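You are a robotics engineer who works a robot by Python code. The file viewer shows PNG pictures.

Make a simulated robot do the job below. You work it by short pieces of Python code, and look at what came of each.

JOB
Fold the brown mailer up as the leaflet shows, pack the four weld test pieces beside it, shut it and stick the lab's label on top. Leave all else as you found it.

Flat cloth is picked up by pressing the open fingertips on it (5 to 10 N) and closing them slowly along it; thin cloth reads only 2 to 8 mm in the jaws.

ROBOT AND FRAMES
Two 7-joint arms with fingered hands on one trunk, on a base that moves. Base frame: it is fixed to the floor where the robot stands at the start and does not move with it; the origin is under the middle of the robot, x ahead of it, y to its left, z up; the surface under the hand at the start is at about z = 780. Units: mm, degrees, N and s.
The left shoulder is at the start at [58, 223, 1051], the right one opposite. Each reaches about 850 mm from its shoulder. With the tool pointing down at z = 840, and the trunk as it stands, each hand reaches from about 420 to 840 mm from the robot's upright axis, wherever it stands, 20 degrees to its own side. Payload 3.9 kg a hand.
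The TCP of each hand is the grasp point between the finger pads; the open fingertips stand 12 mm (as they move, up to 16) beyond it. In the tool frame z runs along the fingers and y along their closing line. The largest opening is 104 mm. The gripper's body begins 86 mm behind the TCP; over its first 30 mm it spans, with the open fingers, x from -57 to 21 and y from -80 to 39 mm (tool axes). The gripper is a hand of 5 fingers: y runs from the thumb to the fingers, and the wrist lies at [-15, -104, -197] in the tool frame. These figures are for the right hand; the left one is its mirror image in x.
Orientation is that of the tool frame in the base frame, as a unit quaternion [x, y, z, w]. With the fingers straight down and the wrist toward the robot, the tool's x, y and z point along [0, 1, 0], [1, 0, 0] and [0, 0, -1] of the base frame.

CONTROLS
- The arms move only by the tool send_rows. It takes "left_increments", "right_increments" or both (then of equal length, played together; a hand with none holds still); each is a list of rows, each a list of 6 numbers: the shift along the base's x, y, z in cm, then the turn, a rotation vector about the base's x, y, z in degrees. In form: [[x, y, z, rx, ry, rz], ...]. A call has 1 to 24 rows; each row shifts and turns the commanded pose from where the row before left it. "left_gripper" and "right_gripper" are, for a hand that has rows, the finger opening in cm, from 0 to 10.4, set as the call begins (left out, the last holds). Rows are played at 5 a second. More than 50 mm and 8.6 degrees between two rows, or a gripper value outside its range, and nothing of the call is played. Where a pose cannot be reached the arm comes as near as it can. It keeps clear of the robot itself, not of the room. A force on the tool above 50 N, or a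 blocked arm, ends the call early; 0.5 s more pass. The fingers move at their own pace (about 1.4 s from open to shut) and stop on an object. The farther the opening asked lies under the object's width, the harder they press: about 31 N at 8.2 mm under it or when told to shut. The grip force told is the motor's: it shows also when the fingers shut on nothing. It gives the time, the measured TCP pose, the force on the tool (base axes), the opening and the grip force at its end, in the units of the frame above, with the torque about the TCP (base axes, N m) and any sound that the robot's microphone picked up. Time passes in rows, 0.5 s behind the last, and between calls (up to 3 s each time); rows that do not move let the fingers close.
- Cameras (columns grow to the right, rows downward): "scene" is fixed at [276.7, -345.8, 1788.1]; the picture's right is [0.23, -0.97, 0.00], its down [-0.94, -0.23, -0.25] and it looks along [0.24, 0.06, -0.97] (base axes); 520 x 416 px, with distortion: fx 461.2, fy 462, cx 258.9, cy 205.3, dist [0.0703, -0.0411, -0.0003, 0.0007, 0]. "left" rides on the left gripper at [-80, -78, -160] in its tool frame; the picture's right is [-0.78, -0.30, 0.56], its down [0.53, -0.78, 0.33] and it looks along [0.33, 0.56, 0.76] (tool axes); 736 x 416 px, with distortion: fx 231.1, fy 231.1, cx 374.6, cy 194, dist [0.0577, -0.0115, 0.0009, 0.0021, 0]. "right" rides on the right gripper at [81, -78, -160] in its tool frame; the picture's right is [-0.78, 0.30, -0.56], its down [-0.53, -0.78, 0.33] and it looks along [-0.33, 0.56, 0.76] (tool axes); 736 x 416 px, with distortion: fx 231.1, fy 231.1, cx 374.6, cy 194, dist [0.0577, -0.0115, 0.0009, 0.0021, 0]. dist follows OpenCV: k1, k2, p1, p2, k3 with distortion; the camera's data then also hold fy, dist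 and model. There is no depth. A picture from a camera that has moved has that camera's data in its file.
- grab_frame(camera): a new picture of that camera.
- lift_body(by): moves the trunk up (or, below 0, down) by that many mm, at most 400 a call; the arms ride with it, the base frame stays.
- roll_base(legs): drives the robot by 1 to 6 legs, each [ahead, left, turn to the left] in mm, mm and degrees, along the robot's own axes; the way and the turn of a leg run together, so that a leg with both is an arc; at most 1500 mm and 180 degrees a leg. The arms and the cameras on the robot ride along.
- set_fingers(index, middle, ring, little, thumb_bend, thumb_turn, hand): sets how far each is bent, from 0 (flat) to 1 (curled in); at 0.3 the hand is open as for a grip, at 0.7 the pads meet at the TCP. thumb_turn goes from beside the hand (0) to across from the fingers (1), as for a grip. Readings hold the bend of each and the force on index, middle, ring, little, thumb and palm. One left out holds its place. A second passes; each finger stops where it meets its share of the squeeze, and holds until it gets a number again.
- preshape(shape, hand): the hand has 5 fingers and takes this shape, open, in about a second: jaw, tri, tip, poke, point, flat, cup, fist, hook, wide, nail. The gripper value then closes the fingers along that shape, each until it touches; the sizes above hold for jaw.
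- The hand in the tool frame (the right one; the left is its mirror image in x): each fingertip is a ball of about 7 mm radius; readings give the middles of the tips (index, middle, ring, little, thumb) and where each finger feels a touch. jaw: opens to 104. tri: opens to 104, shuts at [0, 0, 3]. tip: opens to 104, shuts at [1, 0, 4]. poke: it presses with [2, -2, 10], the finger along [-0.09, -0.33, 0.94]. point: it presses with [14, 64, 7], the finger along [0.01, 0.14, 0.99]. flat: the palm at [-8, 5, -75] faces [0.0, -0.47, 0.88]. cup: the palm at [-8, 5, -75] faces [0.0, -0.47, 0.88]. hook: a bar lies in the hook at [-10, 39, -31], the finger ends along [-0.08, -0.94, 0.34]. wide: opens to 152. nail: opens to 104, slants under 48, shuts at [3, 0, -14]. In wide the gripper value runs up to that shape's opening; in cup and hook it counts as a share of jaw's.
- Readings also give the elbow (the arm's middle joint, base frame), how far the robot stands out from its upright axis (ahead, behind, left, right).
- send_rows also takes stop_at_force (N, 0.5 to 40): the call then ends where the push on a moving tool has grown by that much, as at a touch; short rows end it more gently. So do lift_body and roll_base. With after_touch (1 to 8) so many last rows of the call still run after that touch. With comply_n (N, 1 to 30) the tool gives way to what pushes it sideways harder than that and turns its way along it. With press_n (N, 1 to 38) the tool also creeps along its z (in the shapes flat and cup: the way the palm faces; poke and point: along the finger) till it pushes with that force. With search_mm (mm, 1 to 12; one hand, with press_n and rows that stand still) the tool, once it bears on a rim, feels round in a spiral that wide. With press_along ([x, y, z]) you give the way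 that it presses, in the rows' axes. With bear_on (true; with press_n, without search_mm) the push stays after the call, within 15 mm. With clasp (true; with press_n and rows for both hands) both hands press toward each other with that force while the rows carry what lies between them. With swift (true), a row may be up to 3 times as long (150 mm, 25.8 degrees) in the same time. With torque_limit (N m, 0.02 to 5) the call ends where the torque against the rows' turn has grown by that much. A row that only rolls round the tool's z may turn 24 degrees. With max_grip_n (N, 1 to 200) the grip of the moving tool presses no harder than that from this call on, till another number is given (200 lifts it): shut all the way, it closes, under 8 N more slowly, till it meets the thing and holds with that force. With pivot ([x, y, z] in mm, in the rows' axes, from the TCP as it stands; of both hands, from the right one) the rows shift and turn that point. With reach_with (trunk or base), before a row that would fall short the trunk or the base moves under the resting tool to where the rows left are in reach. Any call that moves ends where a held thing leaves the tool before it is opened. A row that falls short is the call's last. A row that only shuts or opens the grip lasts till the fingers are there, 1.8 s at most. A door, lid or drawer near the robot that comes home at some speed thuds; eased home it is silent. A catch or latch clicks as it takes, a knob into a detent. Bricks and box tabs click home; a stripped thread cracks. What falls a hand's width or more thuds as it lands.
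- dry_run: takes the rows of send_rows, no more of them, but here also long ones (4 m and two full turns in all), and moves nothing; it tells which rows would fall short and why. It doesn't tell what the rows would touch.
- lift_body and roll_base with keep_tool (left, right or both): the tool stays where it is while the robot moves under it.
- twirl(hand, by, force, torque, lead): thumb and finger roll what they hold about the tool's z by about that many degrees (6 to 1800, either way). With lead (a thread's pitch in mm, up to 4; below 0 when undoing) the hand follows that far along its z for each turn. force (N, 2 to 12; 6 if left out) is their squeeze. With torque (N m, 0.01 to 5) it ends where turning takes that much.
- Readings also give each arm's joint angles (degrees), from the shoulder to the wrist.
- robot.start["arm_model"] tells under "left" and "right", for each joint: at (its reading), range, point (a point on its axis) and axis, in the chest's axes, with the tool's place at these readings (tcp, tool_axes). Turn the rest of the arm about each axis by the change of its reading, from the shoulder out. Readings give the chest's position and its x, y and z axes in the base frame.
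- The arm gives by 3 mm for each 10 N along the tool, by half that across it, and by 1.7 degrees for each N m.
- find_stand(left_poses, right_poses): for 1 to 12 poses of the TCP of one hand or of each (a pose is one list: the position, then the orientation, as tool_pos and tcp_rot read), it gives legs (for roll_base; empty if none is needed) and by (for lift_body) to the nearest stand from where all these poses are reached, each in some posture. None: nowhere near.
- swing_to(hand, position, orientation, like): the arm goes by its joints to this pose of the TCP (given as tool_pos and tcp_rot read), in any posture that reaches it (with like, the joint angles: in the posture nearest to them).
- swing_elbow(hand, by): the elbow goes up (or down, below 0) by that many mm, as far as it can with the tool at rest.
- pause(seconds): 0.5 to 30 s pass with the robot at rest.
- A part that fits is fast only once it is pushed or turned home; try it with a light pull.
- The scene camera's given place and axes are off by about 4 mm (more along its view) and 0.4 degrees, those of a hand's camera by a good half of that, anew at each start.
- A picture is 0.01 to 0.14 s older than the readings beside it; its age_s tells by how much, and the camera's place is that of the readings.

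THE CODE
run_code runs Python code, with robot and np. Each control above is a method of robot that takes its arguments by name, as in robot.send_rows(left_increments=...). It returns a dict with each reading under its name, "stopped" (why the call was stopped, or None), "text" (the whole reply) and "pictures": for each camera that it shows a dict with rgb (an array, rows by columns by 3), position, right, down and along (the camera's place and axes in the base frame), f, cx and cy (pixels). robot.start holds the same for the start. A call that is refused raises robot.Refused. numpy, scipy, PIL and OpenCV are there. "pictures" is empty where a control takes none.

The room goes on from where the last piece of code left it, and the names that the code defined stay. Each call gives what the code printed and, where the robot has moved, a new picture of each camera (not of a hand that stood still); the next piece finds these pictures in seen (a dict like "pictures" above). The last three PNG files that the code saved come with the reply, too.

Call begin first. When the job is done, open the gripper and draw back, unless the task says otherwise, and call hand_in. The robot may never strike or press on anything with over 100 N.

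Request:
begin()

```text
The code runs in /workdir/runs/start0.
clock: 0.0
left_tool_pos: [549.6, 4.9, 908.9]
left_tcp_rot: [0.708, 0.706, 0.0, 0.0]
left_force: [-0.1, 0.3, -0.8]
left_ft_torque: [0.03, 0.02, -0.02]
left_finger_gap: 103.7
left_gripper_force: 0.1
left_shape: jaw
left_bend: [0.3, 0.3, 0.3, 0.3, 0.3, 0.97]
left_finger forces: [0.0, 0.0, 0.0, 0.0, 0.0, 0.0]
left_fingertips: [[-5.6, 57.5, 2.0], [11.1, 59.0, 3.8], [27.9, 60.3, -0.1], [42.7, 56.5, -18.4], [-0.7, -59.3, 2.4]]
left_joint angles: [76.7, 9.0, -51.0, 99.2, 30.5, -110.1, 56.6]
left_elbow: [363.5, 260.0, 935.9]
right_tool_pos: [364.9, -450.9, 939.9]
right_tcp_rot: [0.707, 0.707, 0.0, -0.001]
right_force: [1.4, 0.1, -0.3]
right_ft_torque: [-0.01, 0.04, -0.01]
right_finger_gap: 103.6
right_gripper_force: 0.0
right_shape: jaw
right_bend: [0.3, 0.3, 0.3, 0.3, 0.3, 0.97]
right_finger forces: [0.1, 0.0, 0.0, 0.1, 0.0, 0.0]
right_fingertips: [[6.0, 58.5, 3.0], [-10.5, 59.5, 3.9], [-28.6, 59.1, 0.2], [-42.6, 56.9, -18.4], [-0.6, -58.8, 2.5]]
right_joint angles: [46.7, 124.3, -39.7, 125.1, 104.0, -41.0, 15.9]
right_elbow: [-33.9, -500.6, 1199.1]
trunk travel left (down, up): [-175.0, 216.0]
robot x, y, heading: [-0.2, -0.8, -0.2]
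stands out: [626.0, 424.0, 324.0, 573.0]
chest position: [18.3, -2.5, 1057.6]
chest axes: [[0.9859, 0.0003, -0.1675], [0.0, 1.0, 0.0019], [0.1675, -0.0019, 0.9859]]
at 0 s; pictures: scene, right, left
```

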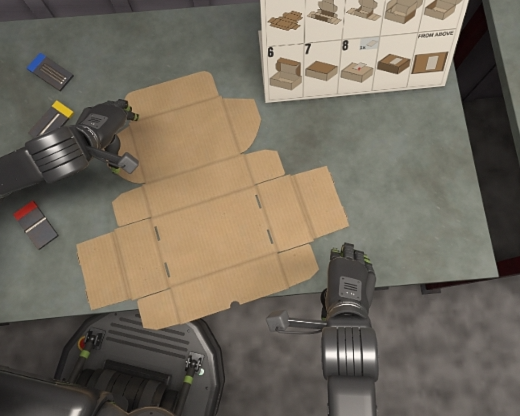

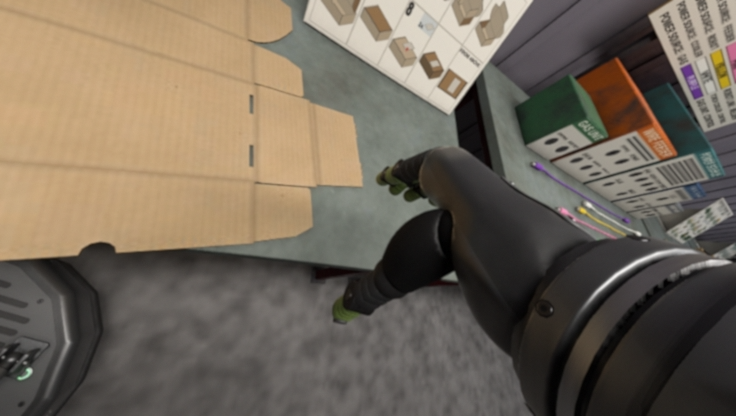

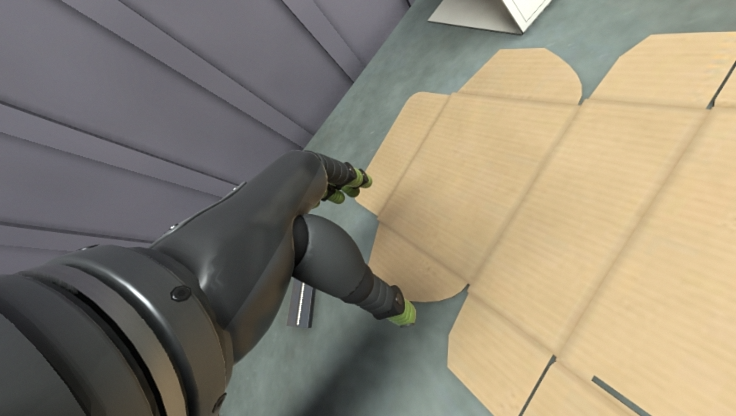

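```python
import numpy as np, cv2
from PIL import Image
print(robot.start.keys())
P=robot.start['pictures']
for k,v in P.items():
    print(k,{a:(b if a!='rgb' else b.shape) for a,b in v.items()})
def save(img,name,scale=1,crop=None):
    a=img
    if crop: a=a[crop[1]:crop[3],crop[0]:crop[2]]
    a=cv2.resize(a,None,fx=scale,fy=scale,interpolation=cv2.INTER_CUBIC)
    Image.fromarray(a).save(name)
save(P['scene']['rgb'],'s.png',3)
save(P['scene']['rgb'],'leaf.png',6,(255,0,480,110))
print(robot.start['arm_model'])
print(robot.start['text'])
```

```text
dict_keys(['stopped', 'text', 'clock', 'left_tool_pos', 'left_tcp_rot', 'left_force', 'left_ft_torque', 'left_finger_gap', 'left_gripper_force', 'left_shape', 'left_bend', 'left_finger forces', 'left_fingertips', 'left_joint angles', 'left_elbow', 'right_tool_pos', 'right_tcp_rot', 'right_force', 'right_ft_torque', 'right_finger_gap', 'right_gripper_force', 'right_shape', 'right_bend', 'right_finger forces', 'right_fingertips', 'right_joint angles', 'right_elbow', 'trunk travel left (down, up)', 'robot x, y, heading', 'stands out', 'chest position', 'chest axes', 'pictures', 'arm_model'])
scene {'position': array([ 276.7, -345.8, 1788.1]), 'right': array([ 0.2343, -0.9722,  0.    ]), 'down': array([-0.9418, -0.227 , -0.2481]), 'along': array([ 0.2412,  0.0581, -0.9687]), 'f': 461.2, 'cx': 258.9, 'cy': 205.3, 'fy': 462.0, 'dist': array([ 0.0703, -0.0411, -0.0003,  0.0007,  0.    ]), 'model': 'radial', 'age_s': 0.053, 'rgb': (416, 520, 3)}
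right {'position': array([ 286.7, -370.1, 1100. ]), 'right': array([ 0.2965, -0.776 ,  0.5566]), 'down': array([-0.7764, -0.5353, -0.3327]), 'along': array([ 0.5561, -0.3335, -0.7613]), 'f': 231.1, 'cx': 374.6, 'cy': 194.0, 'fy': 231.1, 'dist': array([ 0.0577, -0.0115,  0.0009,  0.0021,  0.    ]), 'model': 'radial', 'age_s': 0.042, 'rgb': (416, 736, 3)}
left {'position': array([ 472.6,  -74.8, 1068.3]), 'right': array([-0.2956, -0.7761, -0.5571]), 'down': array([-0.7786,  0.5335, -0.3302]), 'along': array([ 0.5535,  0.3361, -0.762 ]), 'f': 231.1, 'cx': 374.6, 'cy': 194.0, 'fy': 231.1, 'dist': array([ 0.0577, -0.0115,  0.0009,  0.0021,  0.    ]), 'model': 'radial', 'age_s': 0.027, 'rgb': (416, 736, 3)}
{'left': {'at': [76.74, 9.0, -51.05, 99.21, 30.47, -110.13, 56.6], 'range': [[-66.0, 170.0], [-23.0, 147.0], [-147.0, 147.0], [2.0, 144.0], [-164.0, 164.0], [-115.0, 115.0], [-172.0, 172.0]], 'point': [[39.0, 155.6, 0.2], [39.0, 225.1, 0.1], [133.5, 240.4, -22.1], [359.2, 260.8, -62.2], [389.2, 185.7, -5.4], [410.7, 24.9, 120.9], [450.7, 24.8, 83.2]], 'axis': [[-0.0003, -1.0, 0.0019], [0.2285, 0.0018, 0.9736], [-0.9616, -0.1558, 0.2259], [-0.0821, -0.6224, -0.7784], [-0.1046, 0.7821, -0.6143], [-0.5734, -0.5521, -0.6053], [-0.727, 0.0021, 0.6867]], 'slides': [False, False, False, False, False, False, False], 'tcp': [546.7, 9.3, -56.0], 'tool_axes': [[0.0002, 1.0, -0.0028], [0.9859, 0.0003, 0.1673], [0.1673, -0.0028, -0.9859]]}, 'right': {'at': [46.67, 124.31, -39.72, 125.08, 103.95, -40.98, 15.94], 'range': [[-66.0, 170.0], [-23.0, 147.0], [-147.0, 147.0], [2.0, 144.0], [-164.0, 164.0], [-115.0, 115.0], [-172.0, 172.0]], 'point': [[38.9, -151.5, 0.8], [38.8, -221.0, 0.9], [-1.5, -302.1, 39.0], [-77.5, -498.5, 132.0], [21.3, -498.8, 134.8], [223.2, -461.9, 122.4], [263.2, -462.0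, 84.7]], 'axis': [[-0.0003, -1.0, 0.0019], [-0.6855, -0.0012, -0.7281], [-0.4107, -0.8251, 0.388], [-0.0245, 0.4353, 0.8999], [0.9819, 0.1795, -0.0601], [0.188, -0.9611, 0.2021], [0.7272, -0.0021, -0.6865]], 'slides': [False, False, False, False, False, False, False], 'tcp': [359.2, -447.4, -54.5], 'tool_axes': [[0.0005, 1.0, -0.0025], [0.9859, -0.0001, 0.1676], [0.1676, -0.0026, -0.9859]]}}
clock: 0.0
left_tool_pos: [549.6, 4.9, 908.9]
left_tcp_rot: [0.708, 0.706, 0.0, 0.0]
left_force: [-0.1, 0.3, -0.8]
left_ft_torque: [0.03, 0.02, -0.02]
left_finger_gap: 103.7
left_gripper_force: 0.1
left_shape: jaw
left_bend: [0.3, 0.3, 0.3, 0.3, 0.3, 0.97]
left_finger forces: [0.0, 0.0, 0.0, 0.0, 0.0, 0.0]
left_fingertips: [[-5.6, 57.5, 2.0], [11.1, 59.0, 3.8], [27.9, 60.3, -0.1], [42.7, 56.5, -18.4], [-0.7, -59.3, 2.4]]
left_joint angles: [76.7, 9.0, -51.0, 99.2, 30.5, -110.1, 56.6]
left_elbow: [363.5, 260.0, 935.9]
right_tool_pos: [364.9, -450.9, 939.9]
right_tcp_rot: [0.707, 0.707, 0.0, -0.001]
right_force: [1.4, 0.1, -0.3]
right_ft_torque: [-0.01, 0.04, -0.01]
right_finger_gap: 103.6
right_gripper_force: 0.0
right_shape: jaw
right_bend: [0.3, 0.3, 0.3, 0.3, 0.3, 0.97]
right_finger forces: [0.1, 0.0, 0.0, 0.1, 0.0, 0.0]
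right_fingertips: [[6.0, 58.5, 3.0], [-10.5, 59.5, 3.9], [-28.6, 59.1, 0.2], [-42.6, 56.9, -18.4], [-0.6, -58.8, 2.5]]
right_joint angles: [46.7, 124.3, -39.7, 125.1, 104.0, -41.0, 15.9]
right_elbow: [-33.9, -500.6, 1199.1]
trunk travel left (down, up): [-175.0, 216.0]
robot x, y, heading: [-0.2, -0.8, -0.2]
stands out: [626.0, 424.0, 324.0, 573.0]
chest position: [18.3, -2.5, 1057.6]
chest axes: [[0.9859, 0.0003, -0.1675], [0.0, 1.0, 0.0019], [0.1675, -0.0019, 0.9859]]
at 0 s; pictures: s.png, leaf.png
```

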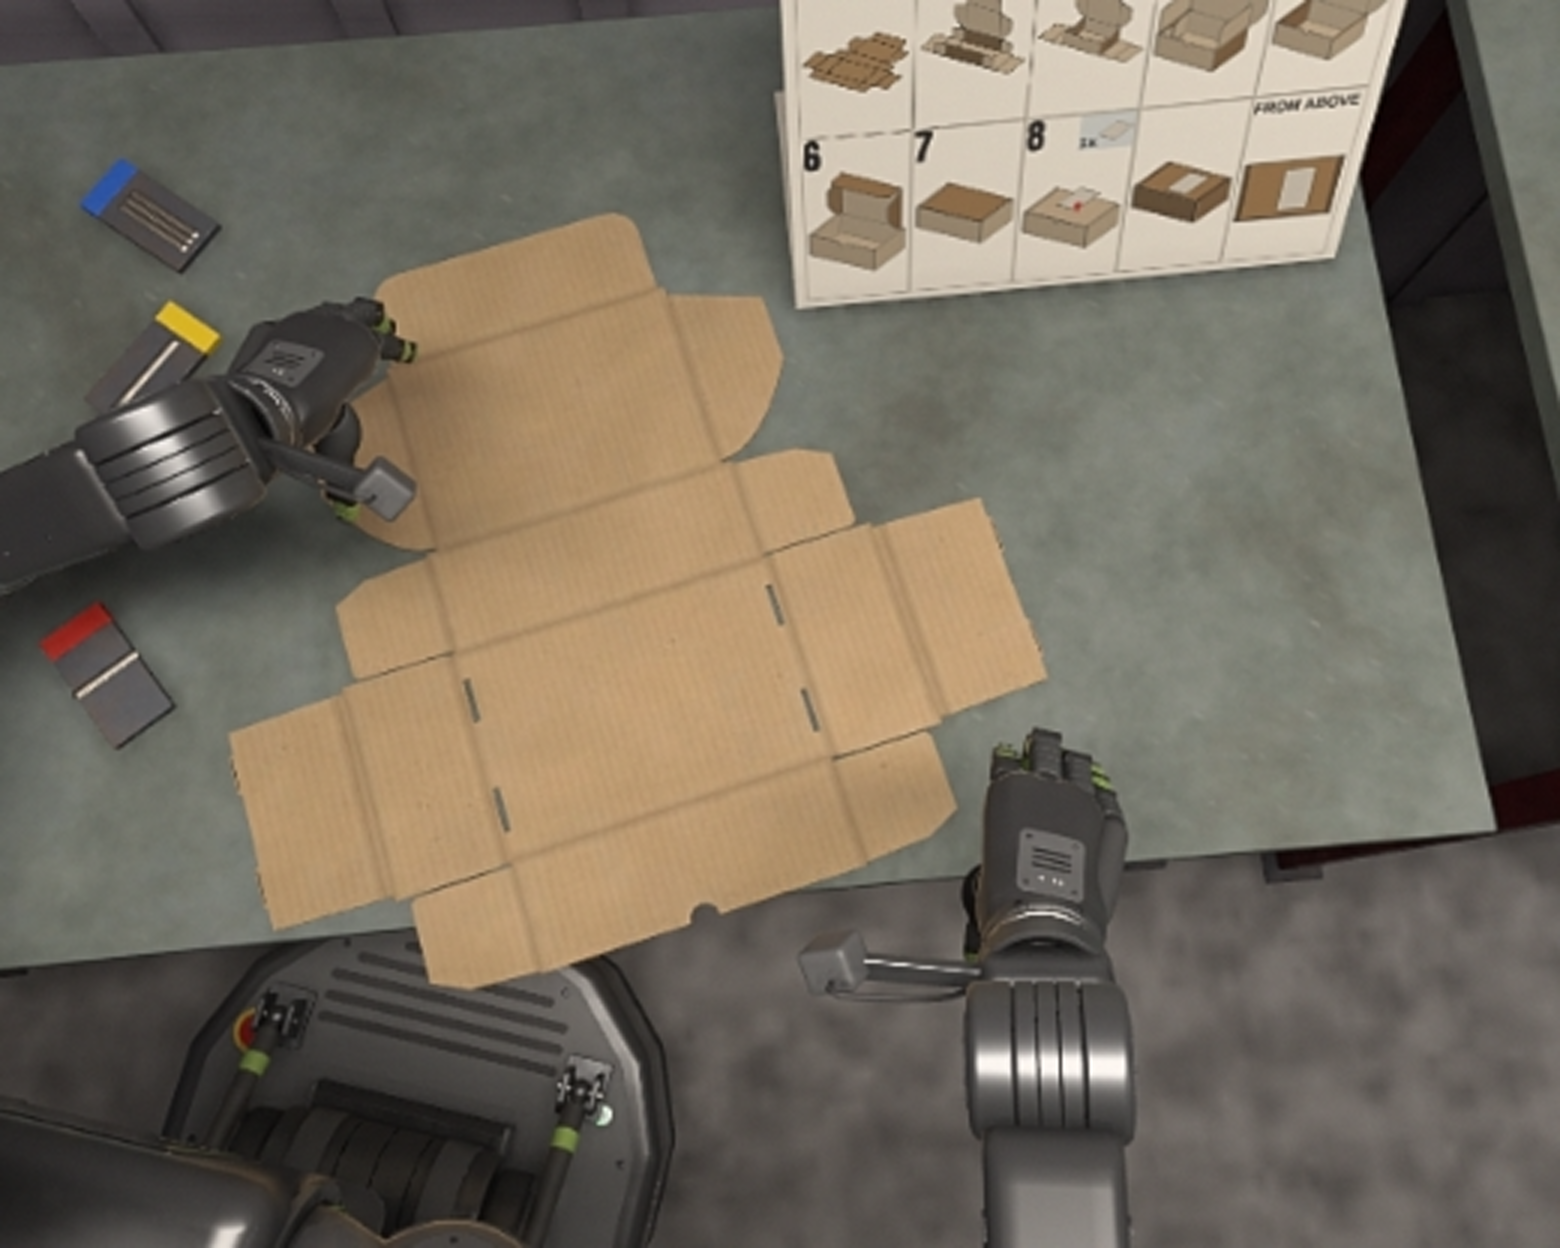

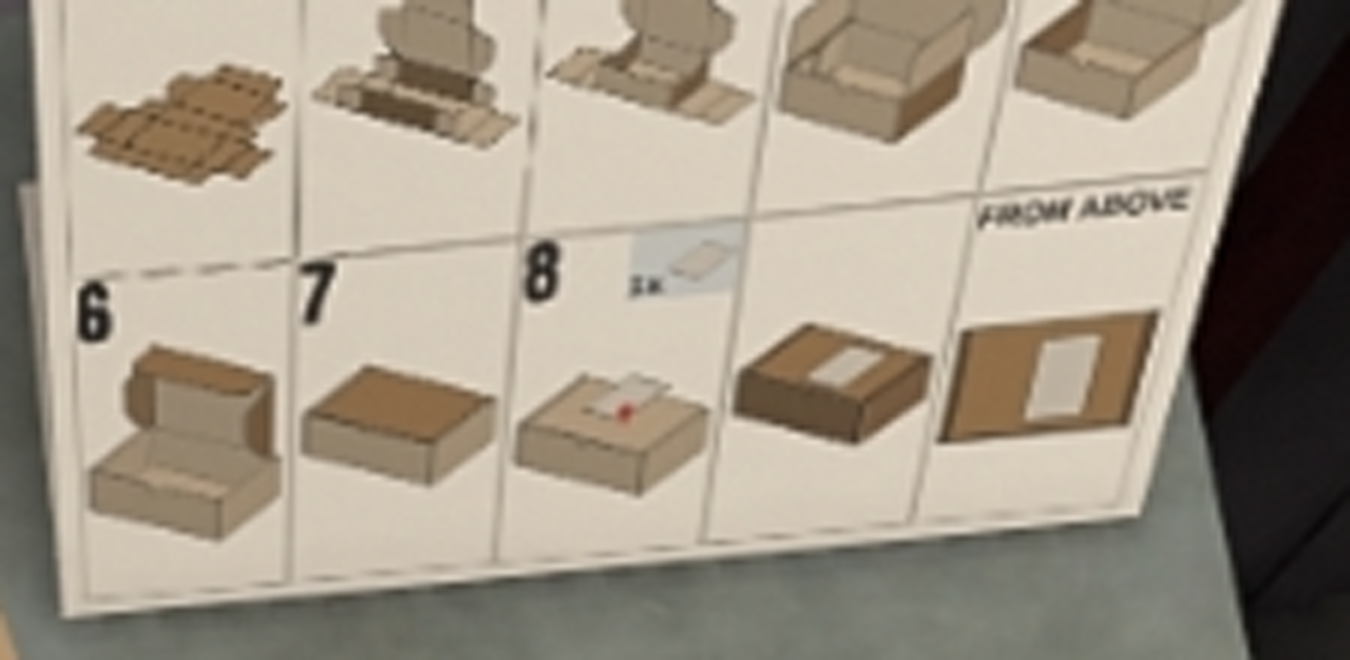

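```python
from scipy.spatial.transform import Rotation as Rot, Slerp
import json, math
def Kd(c):
    K=np.array([[c['f'],0,c['cx']],[0,c.get('fy',c['f']),c['cy']],[0,0,1.]])
    return K,np.array(c['dist'],float)
def camR(c): return np.array([c['right'],c['down'],c['along']],float)
def proj(c,pts):
    pts=np.atleast_2d(np.array(pts,float)); K,d=Kd(c)
    q=(pts-c['position'])@camR(c).T
    x=q[:,0]/q[:,2]; y=q[:,1]/q[:,2]; r2=x*x+y*y
    r2=np.minimum(r2,4.5)
    f=1+d[0]*r2+d[1]*r2*r2+d[4]*r2**3
    xd=x*f+2*d[2]*x*y+d[3]*(r2+2*x*x); yd=y*f+d[2]*(r2+2*y*y)+2*d[3]*x*y
    uv=np.stack([K[0,0]*xd+K[0,2],K[1,1]*yd+K[1,2]],1)
    uv[q[:,2]<=1]=-1e4
    return uv
def ray(c,uv):
    K,d=Kd(c)
    p=cv2.undistortPointsIter(np.array(uv,float).reshape(-1,1,2),K,d,None,None,(3,50,1e-9)).reshape(-1,2)
    v=np.c_[p,np.ones(len(p))]@camR(c)
    return v/np.linalg.norm(v,axis=1,keepdims=True)
def back(c,uv,z=780):
    v=ray(c,uv); t=(z-c['position'][2])/v[:,2]
    return c['position']+v*t[:,None]
def tri(obs):
    A=np.zeros((3,3));b=np.zeros(3)
    for c,uv in obs:
        v=ray(c,uv)[0]; M=np.eye(3)-np.outer(v,v); A+=M; b+=M@c['position']
    p=np.linalg.solve(A,b)
    return p,[np.round(proj(c,p)[0]-uv,1) for c,uv in obs]
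def topview(c,name,xr=(150,850),yr=(-650,350),z=780,s=1.5,grid=50):
    H=int((xr[1]-xr[0])*s);W=int((yr[1]-yr[0])*s)
    X,Y=np.meshgrid(xr[1]-np.arange(H)/s,yr[1]-np.arange(W)/s,indexing='ij')
    uv=proj(c,np.stack([X.ravel(),Y.ravel(),np.full(X.size,z)],1)).astype(np.float32)
    im=cv2.remap(c['rgb'],uv[:,0].reshape(H,W),uv[:,1].reshape(H,W),cv2.INTER_CUBIC)
    im=np.ascontiguousarray(im)
    if grid:
        ov=im.copy()
        for x in range(int(np.ceil(xr[0]/grid)*grid),int(xr[1])+1,grid):
            r=int(round((xr[1]-x)*s)); cv2.line(ov,(0,r),(W,r),(0,255,255),1); cv2.putText(im,str(x),(2,r-2),0,0.45,(255,255,0),1);cv2.putText(ov,str(x),(2,r-2),0,0.45,(255,255,0),1)
        for y in range(int(np.ceil(yr[0]/grid)*grid),int(yr[1])+1,grid):
            r=int(round((yr[1]-y)*s)); cv2.line(ov,(r,0),(r,H),(0,255,255),1); cv2.putText(im,str(y),(r+2,12),0,0.45,(255,255,0),1);cv2.putText(ov,str(y),(r+2,12),0,0.45,(255,255,0),1)
        im=cv2.addWeighted(im,0.75,ov,0.25,0)
    if name: Image.fromarray(im).save(name)
    return im
topview(P['scene'],'top.png')
S0=P
```

```text
at 0 s; pictures: top.png
```

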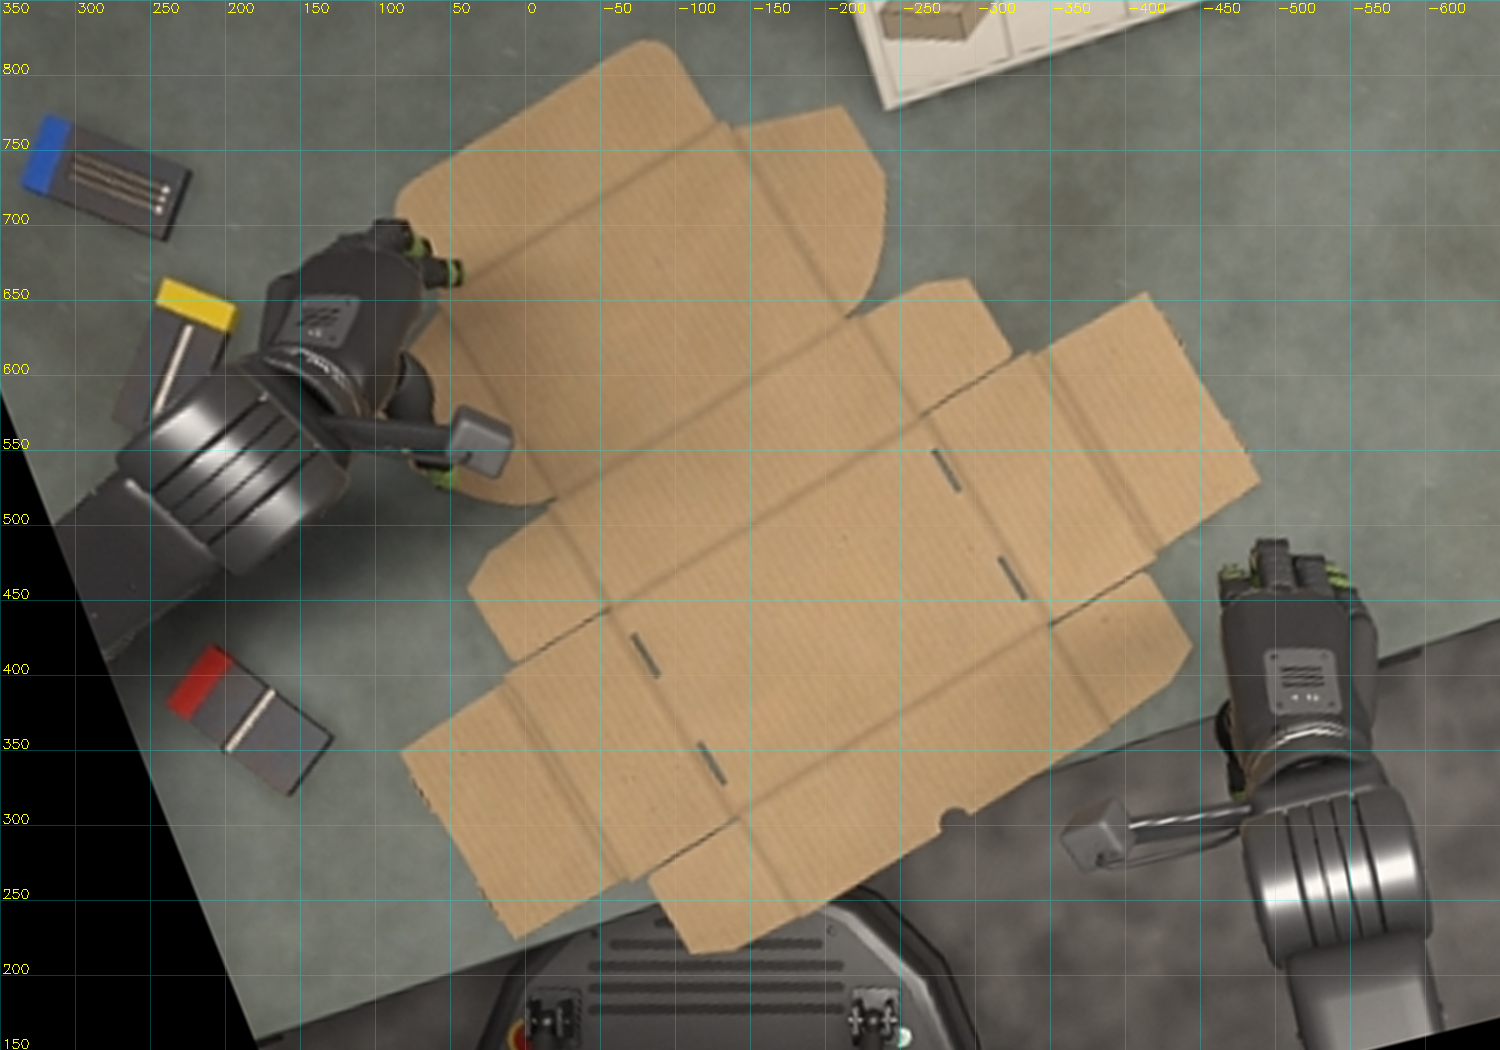

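```python
R0=np.array([[0,1,0],[1,0,0],[0,0,-1.]]).T
def rx(a): return Rot.from_euler('x',a,degrees=True).as_matrix()
def ry(a): return Rot.from_euler('y',a,degrees=True).as_matrix()
def rz(a): return Rot.from_euler('z',a,degrees=True).as_matrix()
def ori(yaw=0,pitch=0,roll=0):
    # pitch>0: fingers swing forward; roll>0: fingers swing to left
    return rz(yaw)@ry(-pitch)@rx(roll)@R0
class St: pass
st=St(); st.r=robot.start; st.cmd={}
def meas(h,r=None):
    r=r or st.r
    return np.array(r[h+'_tool_pos'],float),Rot.from_quat(r[h+'_tcp_rot']).as_matrix()
def sync(h=None):
    for k in ([h] if h else ['left','right']): st.cmd[k]=meas(k)
sync()
def upd(r):
    rr=dict(st.r); rr.update(r); st.r=rr; return r
def show(r=None,hs=('left','right'),f=False):
    r=r or st.r
    if r.get('stopped'): print('STOPPED:',r['stopped'])
    for h in hs:
        if h+'_tool_pos' not in r: continue
        p,R=meas(h,r)
        print(h,'pos',np.round(p,1),'z',np.round(R[:,2],2),'y',np.round(R[:,1],2),'F',r[h+'_force'],'gap',r[h+'_finger_gap'],'gf',r[h+'_gripper_force'],'ff',r[h+'_finger forces'])
        if f: print('   tips',r[h+'_fingertips'],'bend',r[h+'_bend'],'J',r[h+'_joint angles'],'elb',r[h+'_elbow'])
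    for k in r:
        if 'sound' in k or 'heard' in k or 'touch' in k: print(k,r[k])
def interp(p0,Ra,p1,Rb,step=30,rstep=7,n=None):
    rv=Rot.from_matrix(Rb@Ra.T).as_rotvec()
    if n is None: n=max(1,int(np.ceil(max(np.linalg.norm(p1-p0)/step,np.degrees(np.linalg.norm(rv))/rstep)-1e-6)))
    return [(p0+(p1-p0)*(i+1)/n,Rot.from_rotvec(rv*(i+1)/n).as_matrix()@Ra) for i in range(n)]
def torows(start,poses):
    rows=[];p,R=start
    for q,S in poses:
        rows.append([float(v) for v in np.r_[(q-p)/10,np.degrees(Rot.from_matrix(S@R.T).as_rotvec())]]); p,R=q,S
    return rows
def path(h,wps,step=30,rstep=7):
    p,R=st.cmd[h]; out=[]
    for w in wps:
        q=p if w[0] is None else np.array(w[0],float); S=R if (len(w)<2 or w[1] is None) else w[1]
        out+=interp(p,R,q,S,step,rstep,w[2] if len(w)>2 else None); p,R=q,S
    return out
def play(L=None,Rr=None,lg=None,rg=None,quiet=False,**kw):
    seq={'left':L,'right':Rr}; seq={k:list(v) for k,v in seq.items() if v}
    n=max(len(v) for v in seq.values())
    for k in seq: seq[k]+=[seq[k][-1]]*(n-len(seq[k]))
    for i in range(0,n,24):
        a={}
        for k,v in seq.items():
            a[k+'_increments']=torows(st.cmd[k],v[i:i+24])
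        if i==0:
            if lg is not None: a['left_gripper']=lg/10
            if rg is not None: a['right_gripper']=rg/10
        r=upd(robot.send_rows(**a,**kw))
        for k,v in seq.items():
            st.cmd[k]=v[i:i+24][-1]
            if r['stopped'] or 'press_n' in kw or 'comply_n' in kw: sync(k)
        extra(r)
        if r['stopped']: break
    if not quiet or r['stopped']: show(r,tuple(seq))
    for k in seq:
        e=np.linalg.norm(meas(k)[0]-st.cmd[k][0]); ea=np.degrees(Rot.from_matrix(meas(k)[1]@st.cmd[k][1].T).magnitude())
        if e>4 or ea>2.5: print('  off cmd',k,np.round(meas(k)[0]-st.cmd[k][0],1),round(ea,1))
    return r
def extra(r):
    for l in r['text'].split('\n'):
        if not l.startswith(('left_','right_','clock','trunk travel','robot x','stands out','chest')) and l.strip(): print('  |',l[:400])
def mv(h,p=None,R=None,g=None,step=30,rstep=7,n=None,**kw):
    ps=path(h,[(p,R,n)],step,rstep)
    return play(L=ps,lg=g,**kw) if h=='left' else play(Rr=ps,rg=g,**kw)
def mvs(h,wps,g=None,step=30,rstep=7,**kw):
    ps=path(h,wps,step,rstep)
    return play(L=ps,lg=g,**kw) if h=='left' else play(Rr=ps,rg=g,**kw)
def dry(h,wps):
    p,R=st.cmd[h]; ps=[]
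    for w in wps:
        p=p if w[0] is None else np.array(w[0],float); R=R if (len(w)<2 or w[1] is None) else w[1]; ps.append((p,R))
    r=robot.dry_run(**{h+'_increments':torows(st.cmd[h],ps)})
    print(r['text'])
    return r
def grab(c): 
    r=robot.grab_frame(camera=c); return r['pictures'][c]
dry('right',[((620,-480,960),ori(0,30,0))])
dry('left',[((480,230,1020),ori(20,10,0))])
```

```text
every row is in reach
right fingertips at the last pose, as now bent (base frame): [[671.0, -473.0, 988.0], [673.0, -490.0, 988.0], [671.0, -507.0, 991.0], [659.0, -522.0, 1007.0], [569.0, -479.0, 930.0]]
every row is in reach
left fingertips at the last pose, as now bent (base frame): [[535.0, 246.0, 1028.0], [531.0, 262.0, 1027.0], [525.0, 279.0, 1031.0], [514.0, 290.0, 1050.0], [425.0, 212.0, 1009.0]]
at 0 s; pictures: scene
```

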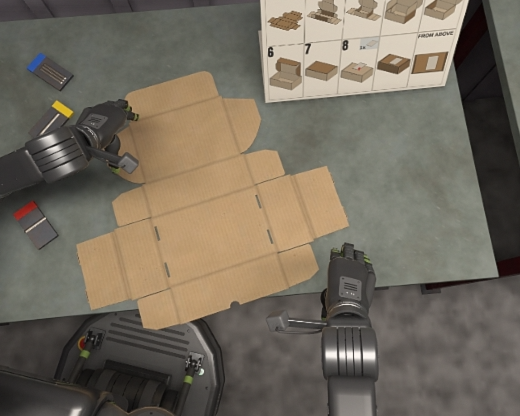

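```python
play(L=path('left',[((520,60,1000),ori(0,5,0)),((480,300,1020),ori(20,10,0))]),Rr=path('right',[((450,-470,980),ori(0,15,0)),((680,-500,960),ori(-10,35,0))]))
```

```text
| left joints allow a turn about the tool's z of: [220.0, -120.0]
  | right joints allow a turn about the tool's z of: [130.0, -90.0]
left pos [ 479.   303.7 1019.6] z [ 0.16  0.06 -0.98] y [0.93 0.34 0.17] F [0.5, -0.4, -0.6] gap 103.8 gf 0.0 ff [0.0, 0.0, 0.0, 0.0, 0.1, 0.0]
right pos [ 678.2 -501.   962.2] z [ 0.57 -0.1  -0.82] y [ 0.81 -0.14  0.57] F [0.7, 0.0, 0.6] gap 103.7 gf 0.0 ff [0.0, 0.0, 0.1, 0.0, 0.0, 0.0]
at 4 s; pictures: scene, right, left
```

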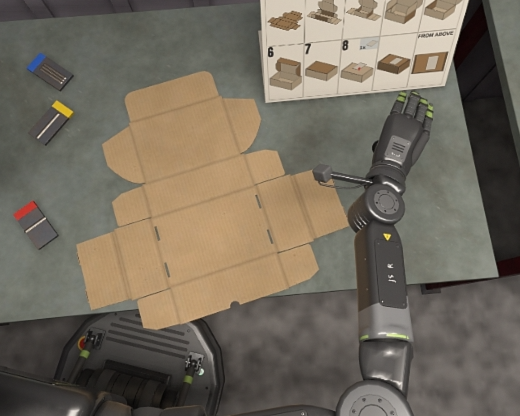

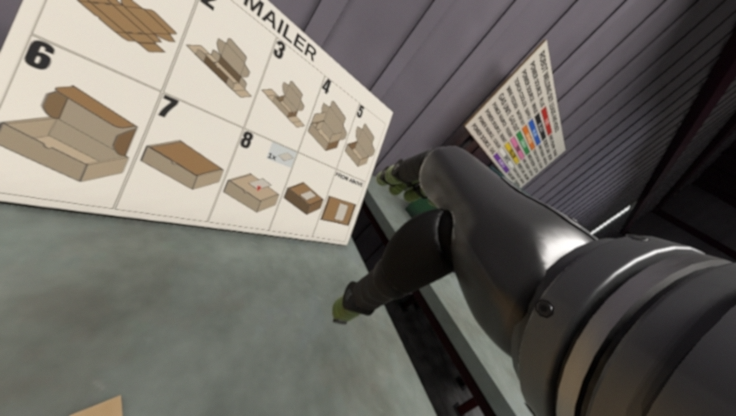

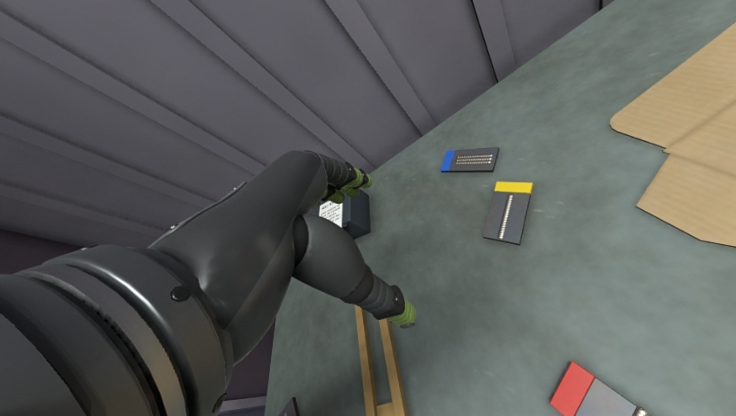

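```python
S1=dict(seen)
r=play(L=path('left',[((430,520,1020),ori(55,10,0))]),Rr=path('right',[((745,-560,1000),ori(-10,45,0))]))
S2=r['pictures']
save(S2['right']['rgb'],'r.png',3,(0,0,460,330))
topview(S2['left'],'tl.png',xr=(100,850),yr=(0,900))
```

```text
| left joints allow a turn about the tool's z of: [140.0, -10.0]
  | right joints allow a turn about the tool's z of: [100.0, -40.0]
left pos [ 428.2  520.2 1021.1] z [ 0.1   0.14 -0.99] y [0.56 0.81 0.17] F [1.4, 0.0, 0.5] gap 103.8 gf 0.1 ff [0.0, 0.1, 0.0, 0.0, 0.0, 0.0]
right pos [ 745.3 -556.9 1002.7] z [ 0.69 -0.12 -0.71] y [ 0.7  -0.12  0.71] F [-0.1, 0.0, 1.1] gap 103.7 gf 0.0 ff [0.0, 0.0, 0.0, 0.1, 0.1, 0.0]
  off cmd right [0.3 3.1 2.7] 0.2
Traceback (most recent call last):
  File "code5", line 5, in <module>
    save(S2['right']['rgb'],'r.png',3,(0,0,460,330))
         ~~^^^^^^^^^
KeyError: 'right'
at 7 s; pictures: scene, right, left
```

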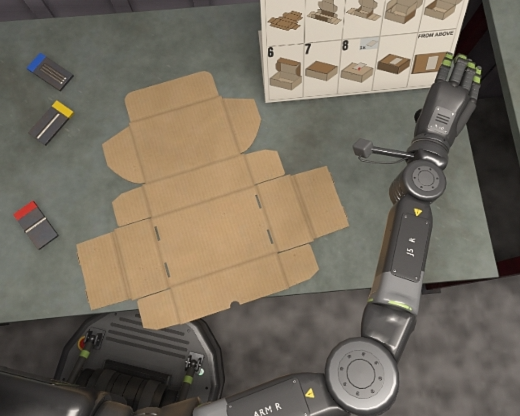

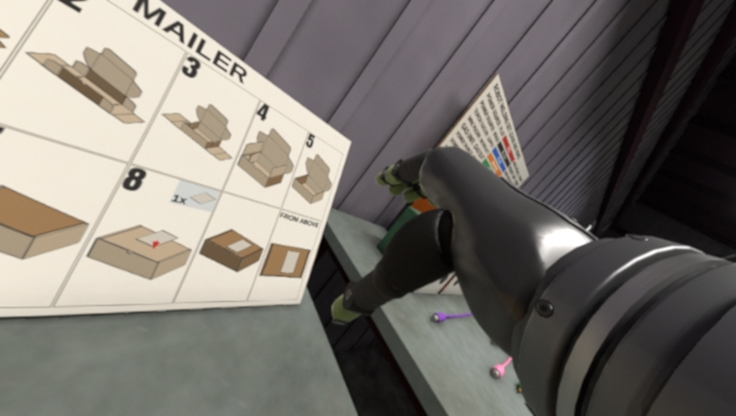

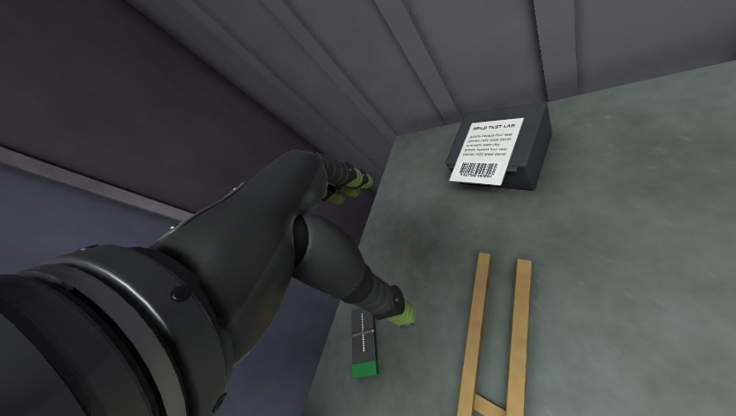

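```python
S2=dict(seen)
print(r['pictures'].keys())
topview(S2['left'],'tl.png',xr=(50,850),yr=(0,900))
# leaflet plane by triangulation
def planeview(c,o,u,v,ur,vr,s=3):
    U,V=np.meshgrid(np.arange(ur[0],ur[1],1/s),np.arange(vr[1],vr[0],-1/s))
    pts=o+U.ravel()[:,None]*u+V.ravel()[:,None]*v
    uv=proj(c,pts).astype(np.float32)
    return cv2.remap(c['rgb'],uv[:,0].reshape(U.shape),uv[:,1].reshape(U.shape),cv2.INTER_CUBIC)
bl=back(S2['scene'],(265.7,102.5))[0]; br=back(S2['scene'],(445,85.5))[0]
tr,e=tri([(S1['right'],(393,111)),(S2['right'],(351,142))]);print(bl,br,tr,e, tri([(S1['right'],(346,245)),(S2['right'],(301,304)),(S2['scene'],(445,85.5))]))
u=(br-bl)/np.linalg.norm(br-bl); v=tr-br; v-=u*(v@u); v/=np.linalg.norm(v)
LEAF=(bl,u,v)
Image.fromarray(planeview(S2['right'],bl,u,v,(-10,380),(-10,280),4)).save('lf2.png')
Image.fromarray(planeview(S1['right'],bl,u,v,(-10,380),(-10,280),4)).save('lf1.png')
```

```text
dict_keys([])
[ 776.99747897 -241.89017946  780.        ] [ 917.0678029  -646.99070153  780.        ] [1041.26813324 -589.396792   1047.67333868] [array([-0.1,  0.4]), array([ 0.1, -0.5])] (array([ 927.39377056, -655.29138707,  759.32847603]), [array([-0.6, -0.2]), array([-0.2, -1.5]), array([0.7, 1.2])])
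at 7 s; pictures: tl.png, lf2.png, lf1.png
```

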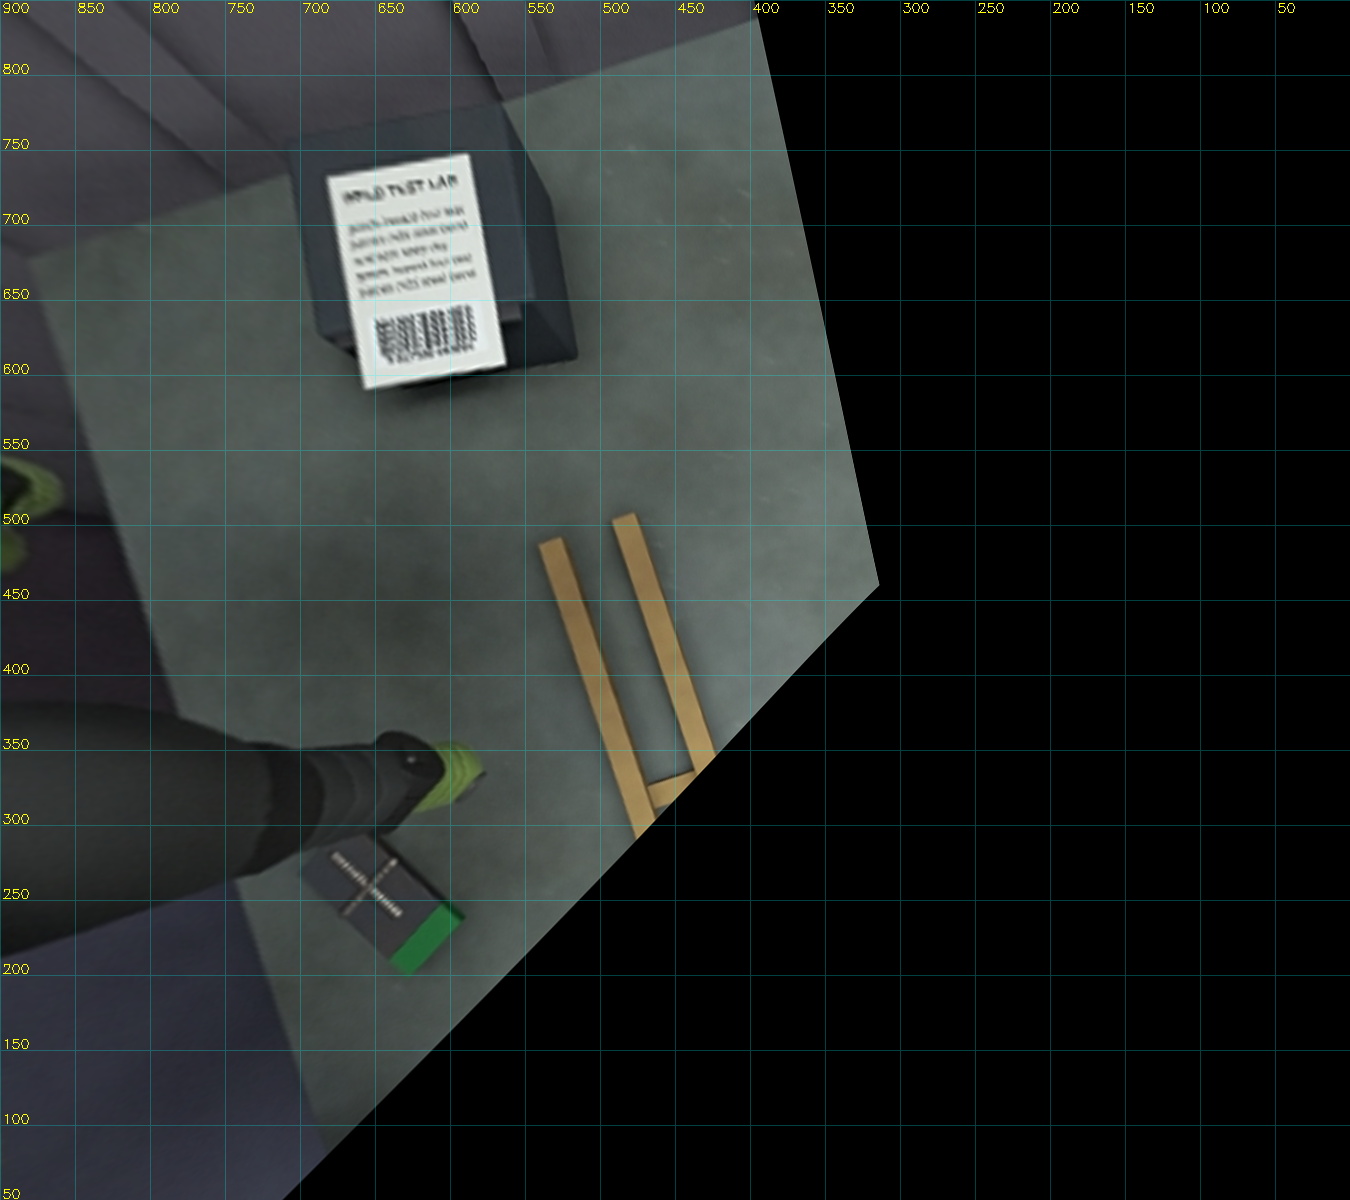

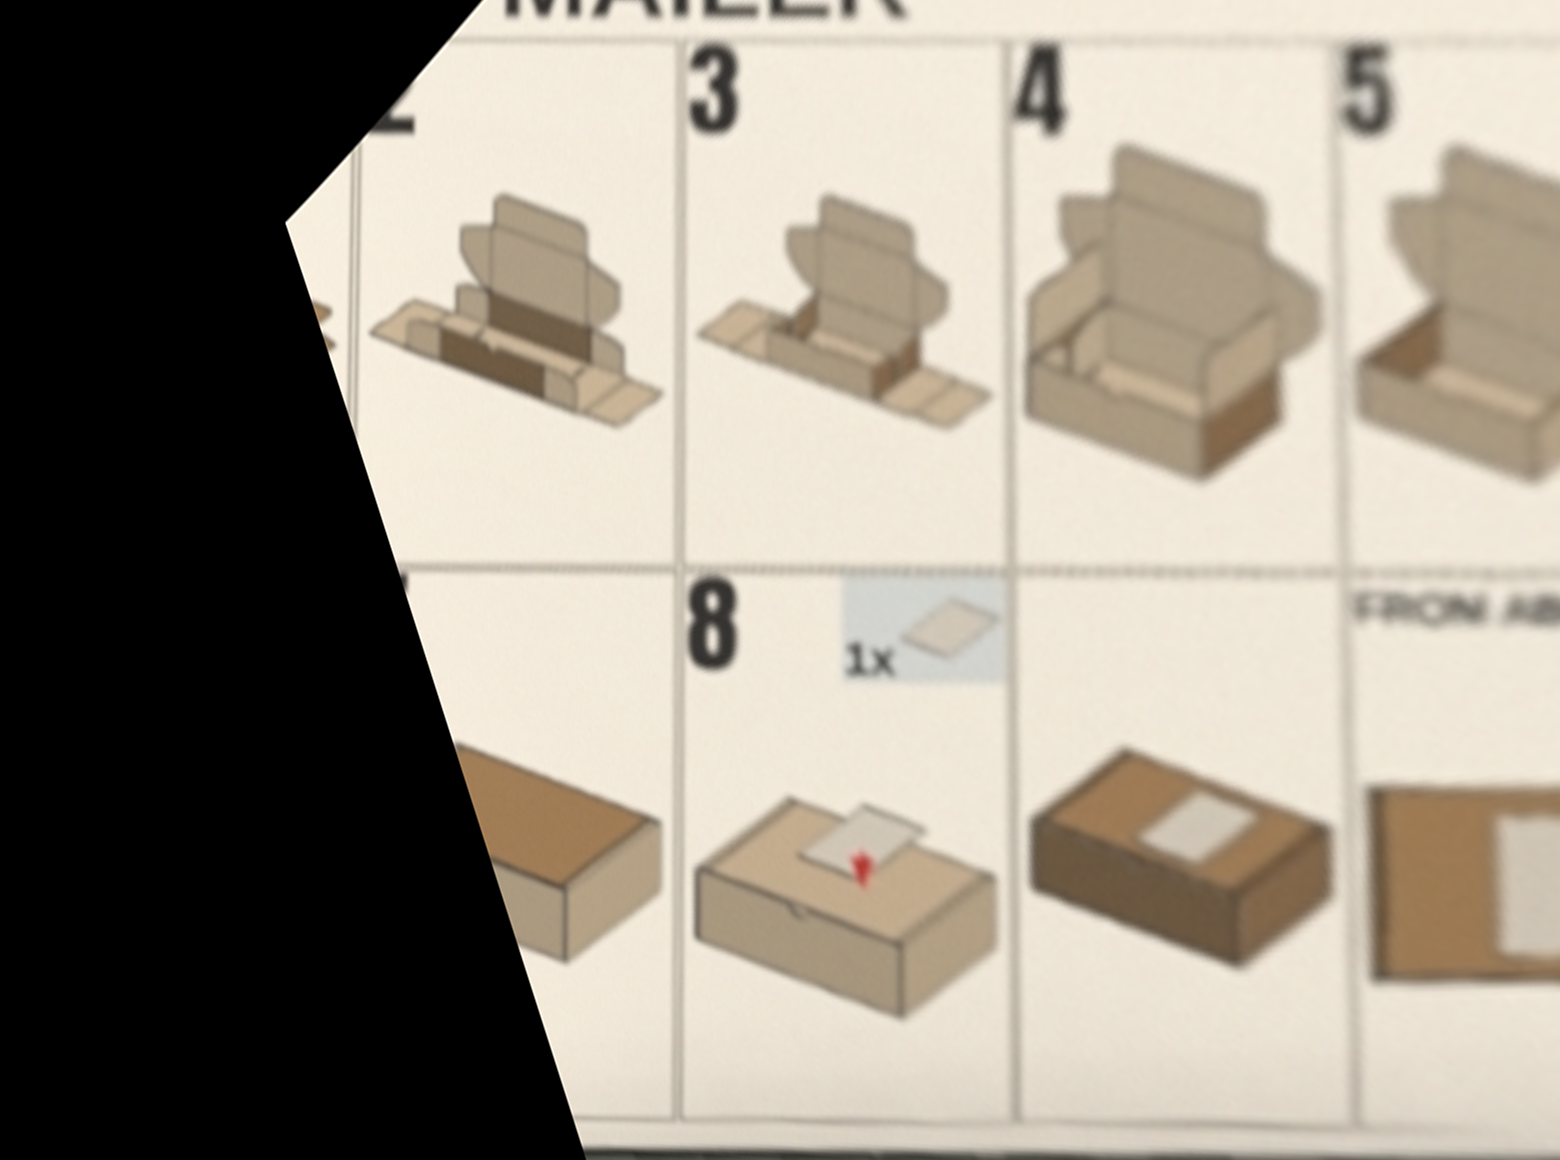

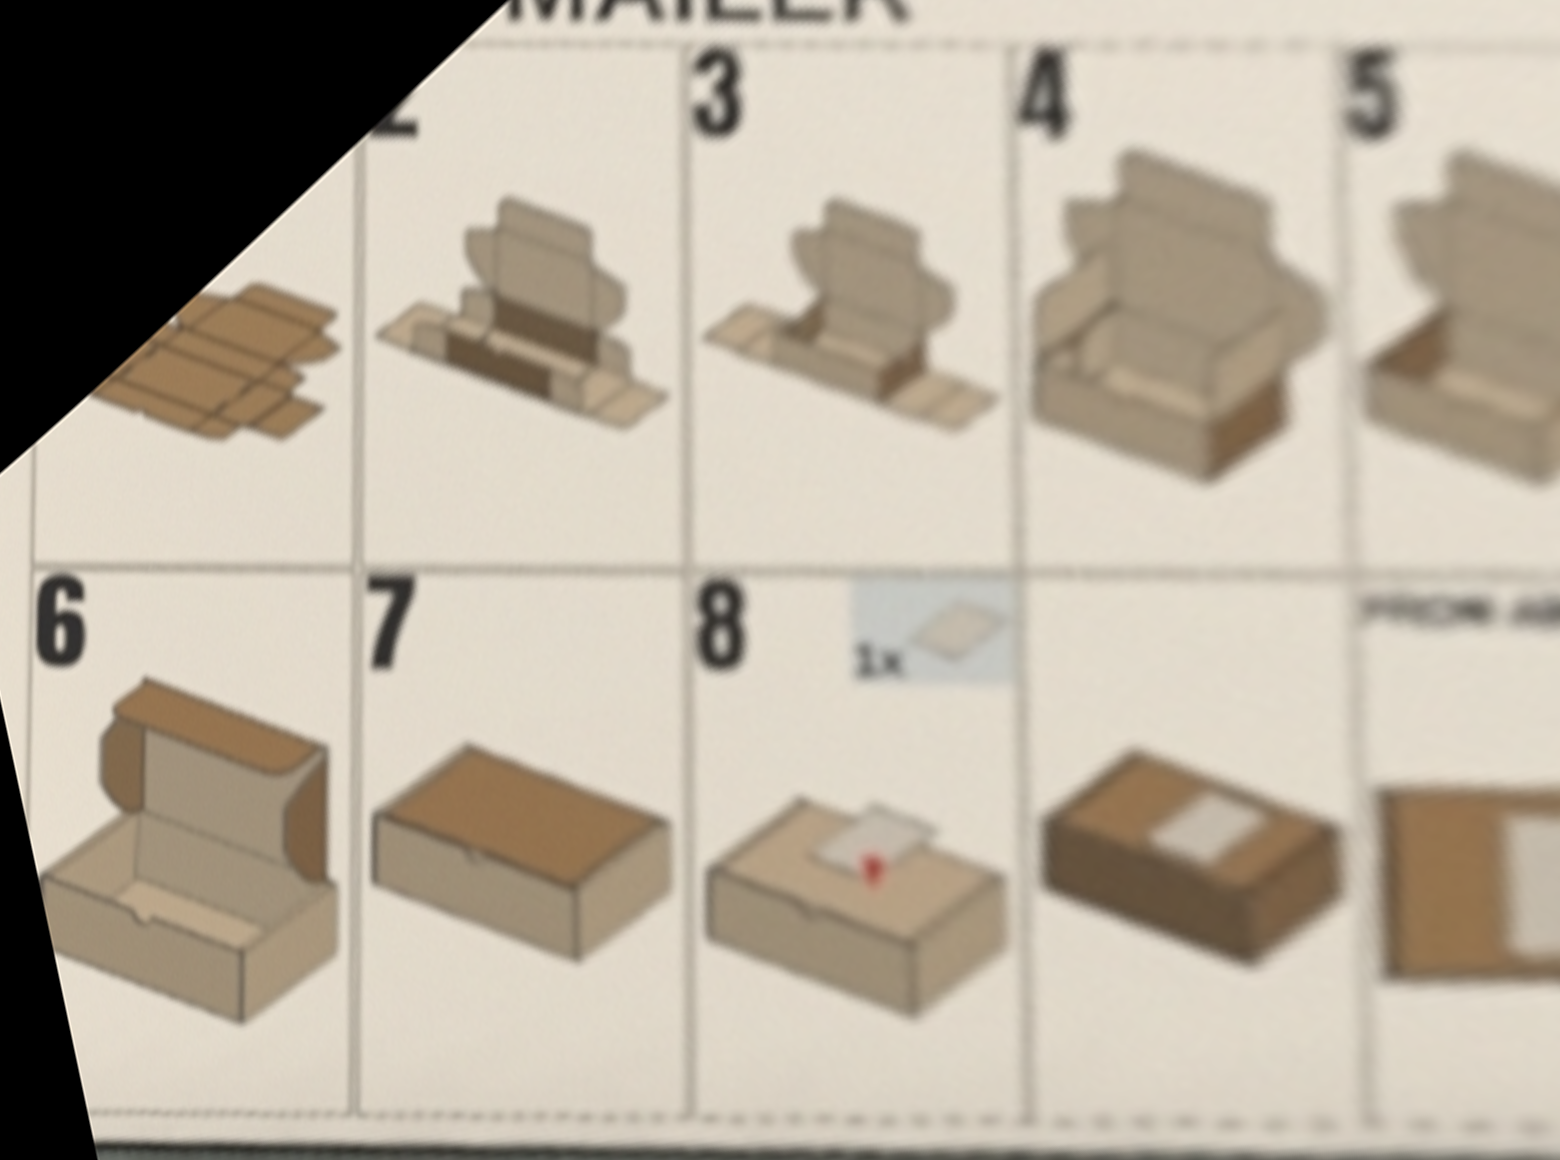

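```python
class B: pass
box=B(); box.c=np.array([439.,-204,0]); box.th=32.0; ZT=780.
def bw(x,y=None,z=None):
    if y is None: x,y,z=x
    return box.c+rz(box.th)@np.array([x,y,0.])+np.array([0,0,ZT+z])
def wb(p):
    return (np.array(p,float)-box.c-np.array([0,0,ZT]))@rz(box.th)
def boxview(c,name,xr=(-200,450),yr=(-330,330),z=2,s=2,grid=20):
    H=int((xr[1]-xr[0])*s);W=int((yr[1]-yr[0])*s)
    X,Y=np.meshgrid(xr[1]-np.arange(H)/s,yr[1]-np.arange(W)/s,indexing='ij')
    pts=np.stack([X.ravel(),Y.ravel(),np.full(X.size,z+ZT)],1)@rz(box.th).T+box.c
    uv=proj(c,pts).astype(np.float32)
    im=np.ascontiguousarray(cv2.remap(c['rgb'],uv[:,0].reshape(H,W),uv[:,1].reshape(H,W),cv2.INTER_CUBIC))
    if grid:
        ov=im.copy()
        for x in range(int(np.ceil(xr[0]/grid)*grid),int(xr[1])+1,grid):
            r=int(round((xr[1]-x)*s)); cv2.line(ov,(0,r),(W,r),(0,255,255),1)
            for I in (im,ov): cv2.putText(I,str(x),(2,r+4),0,0.38,(255,255,0),1)
        for y in range(int(np.ceil(yr[0]/grid)*grid),int(yr[1])+1,grid):
            r=int(round((yr[1]-y)*s)); cv2.line(ov,(r,0),(r,H),(0,255,255),1)
            for I in (im,ov): cv2.putText(I,str(y),(r-12,12),0,0.35,(255,255,0),1)
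        im=cv2.addWeighted(im,0.85,ov,0.15,0)
    if name: Image.fromarray(im).save(name)
    return im
boxview(S2['scene'],'b.png')
r=play(L=path('left',[((330,480,1020),ori(30,0,0))]),Rr=path('right',[((600,-520,980),ori(0,20,0)),((560,-530,900),ori(10,0,0))]))
```

```text
  | left joints allow a turn about the tool's z of: [110.0, -20.0]
  | right joints allow a turn about the tool's z of: [20.0, -60.0]
left pos [ 330.1  482.1 1022.3] z [ 0.  0. -1.] y [0.87 0.5  0.  ] F [-0.4, 0.8, 0.0] gap 103.8 gf 0.2 ff [0.1, 0.0, 0.0, 0.0, 0.1, 0.0]
right pos [ 557.6 -530.4  901.9] z [-0. -0. -1.] y [ 0.98  0.18 -0.  ] F [-0.6, 0.7, -0.7] gap 103.7 gf 0.0 ff [0.1, 0.1, 0.2, 0.0, 0.0, 0.0]
at 10 s; pictures: scene, right, left, b.png
```

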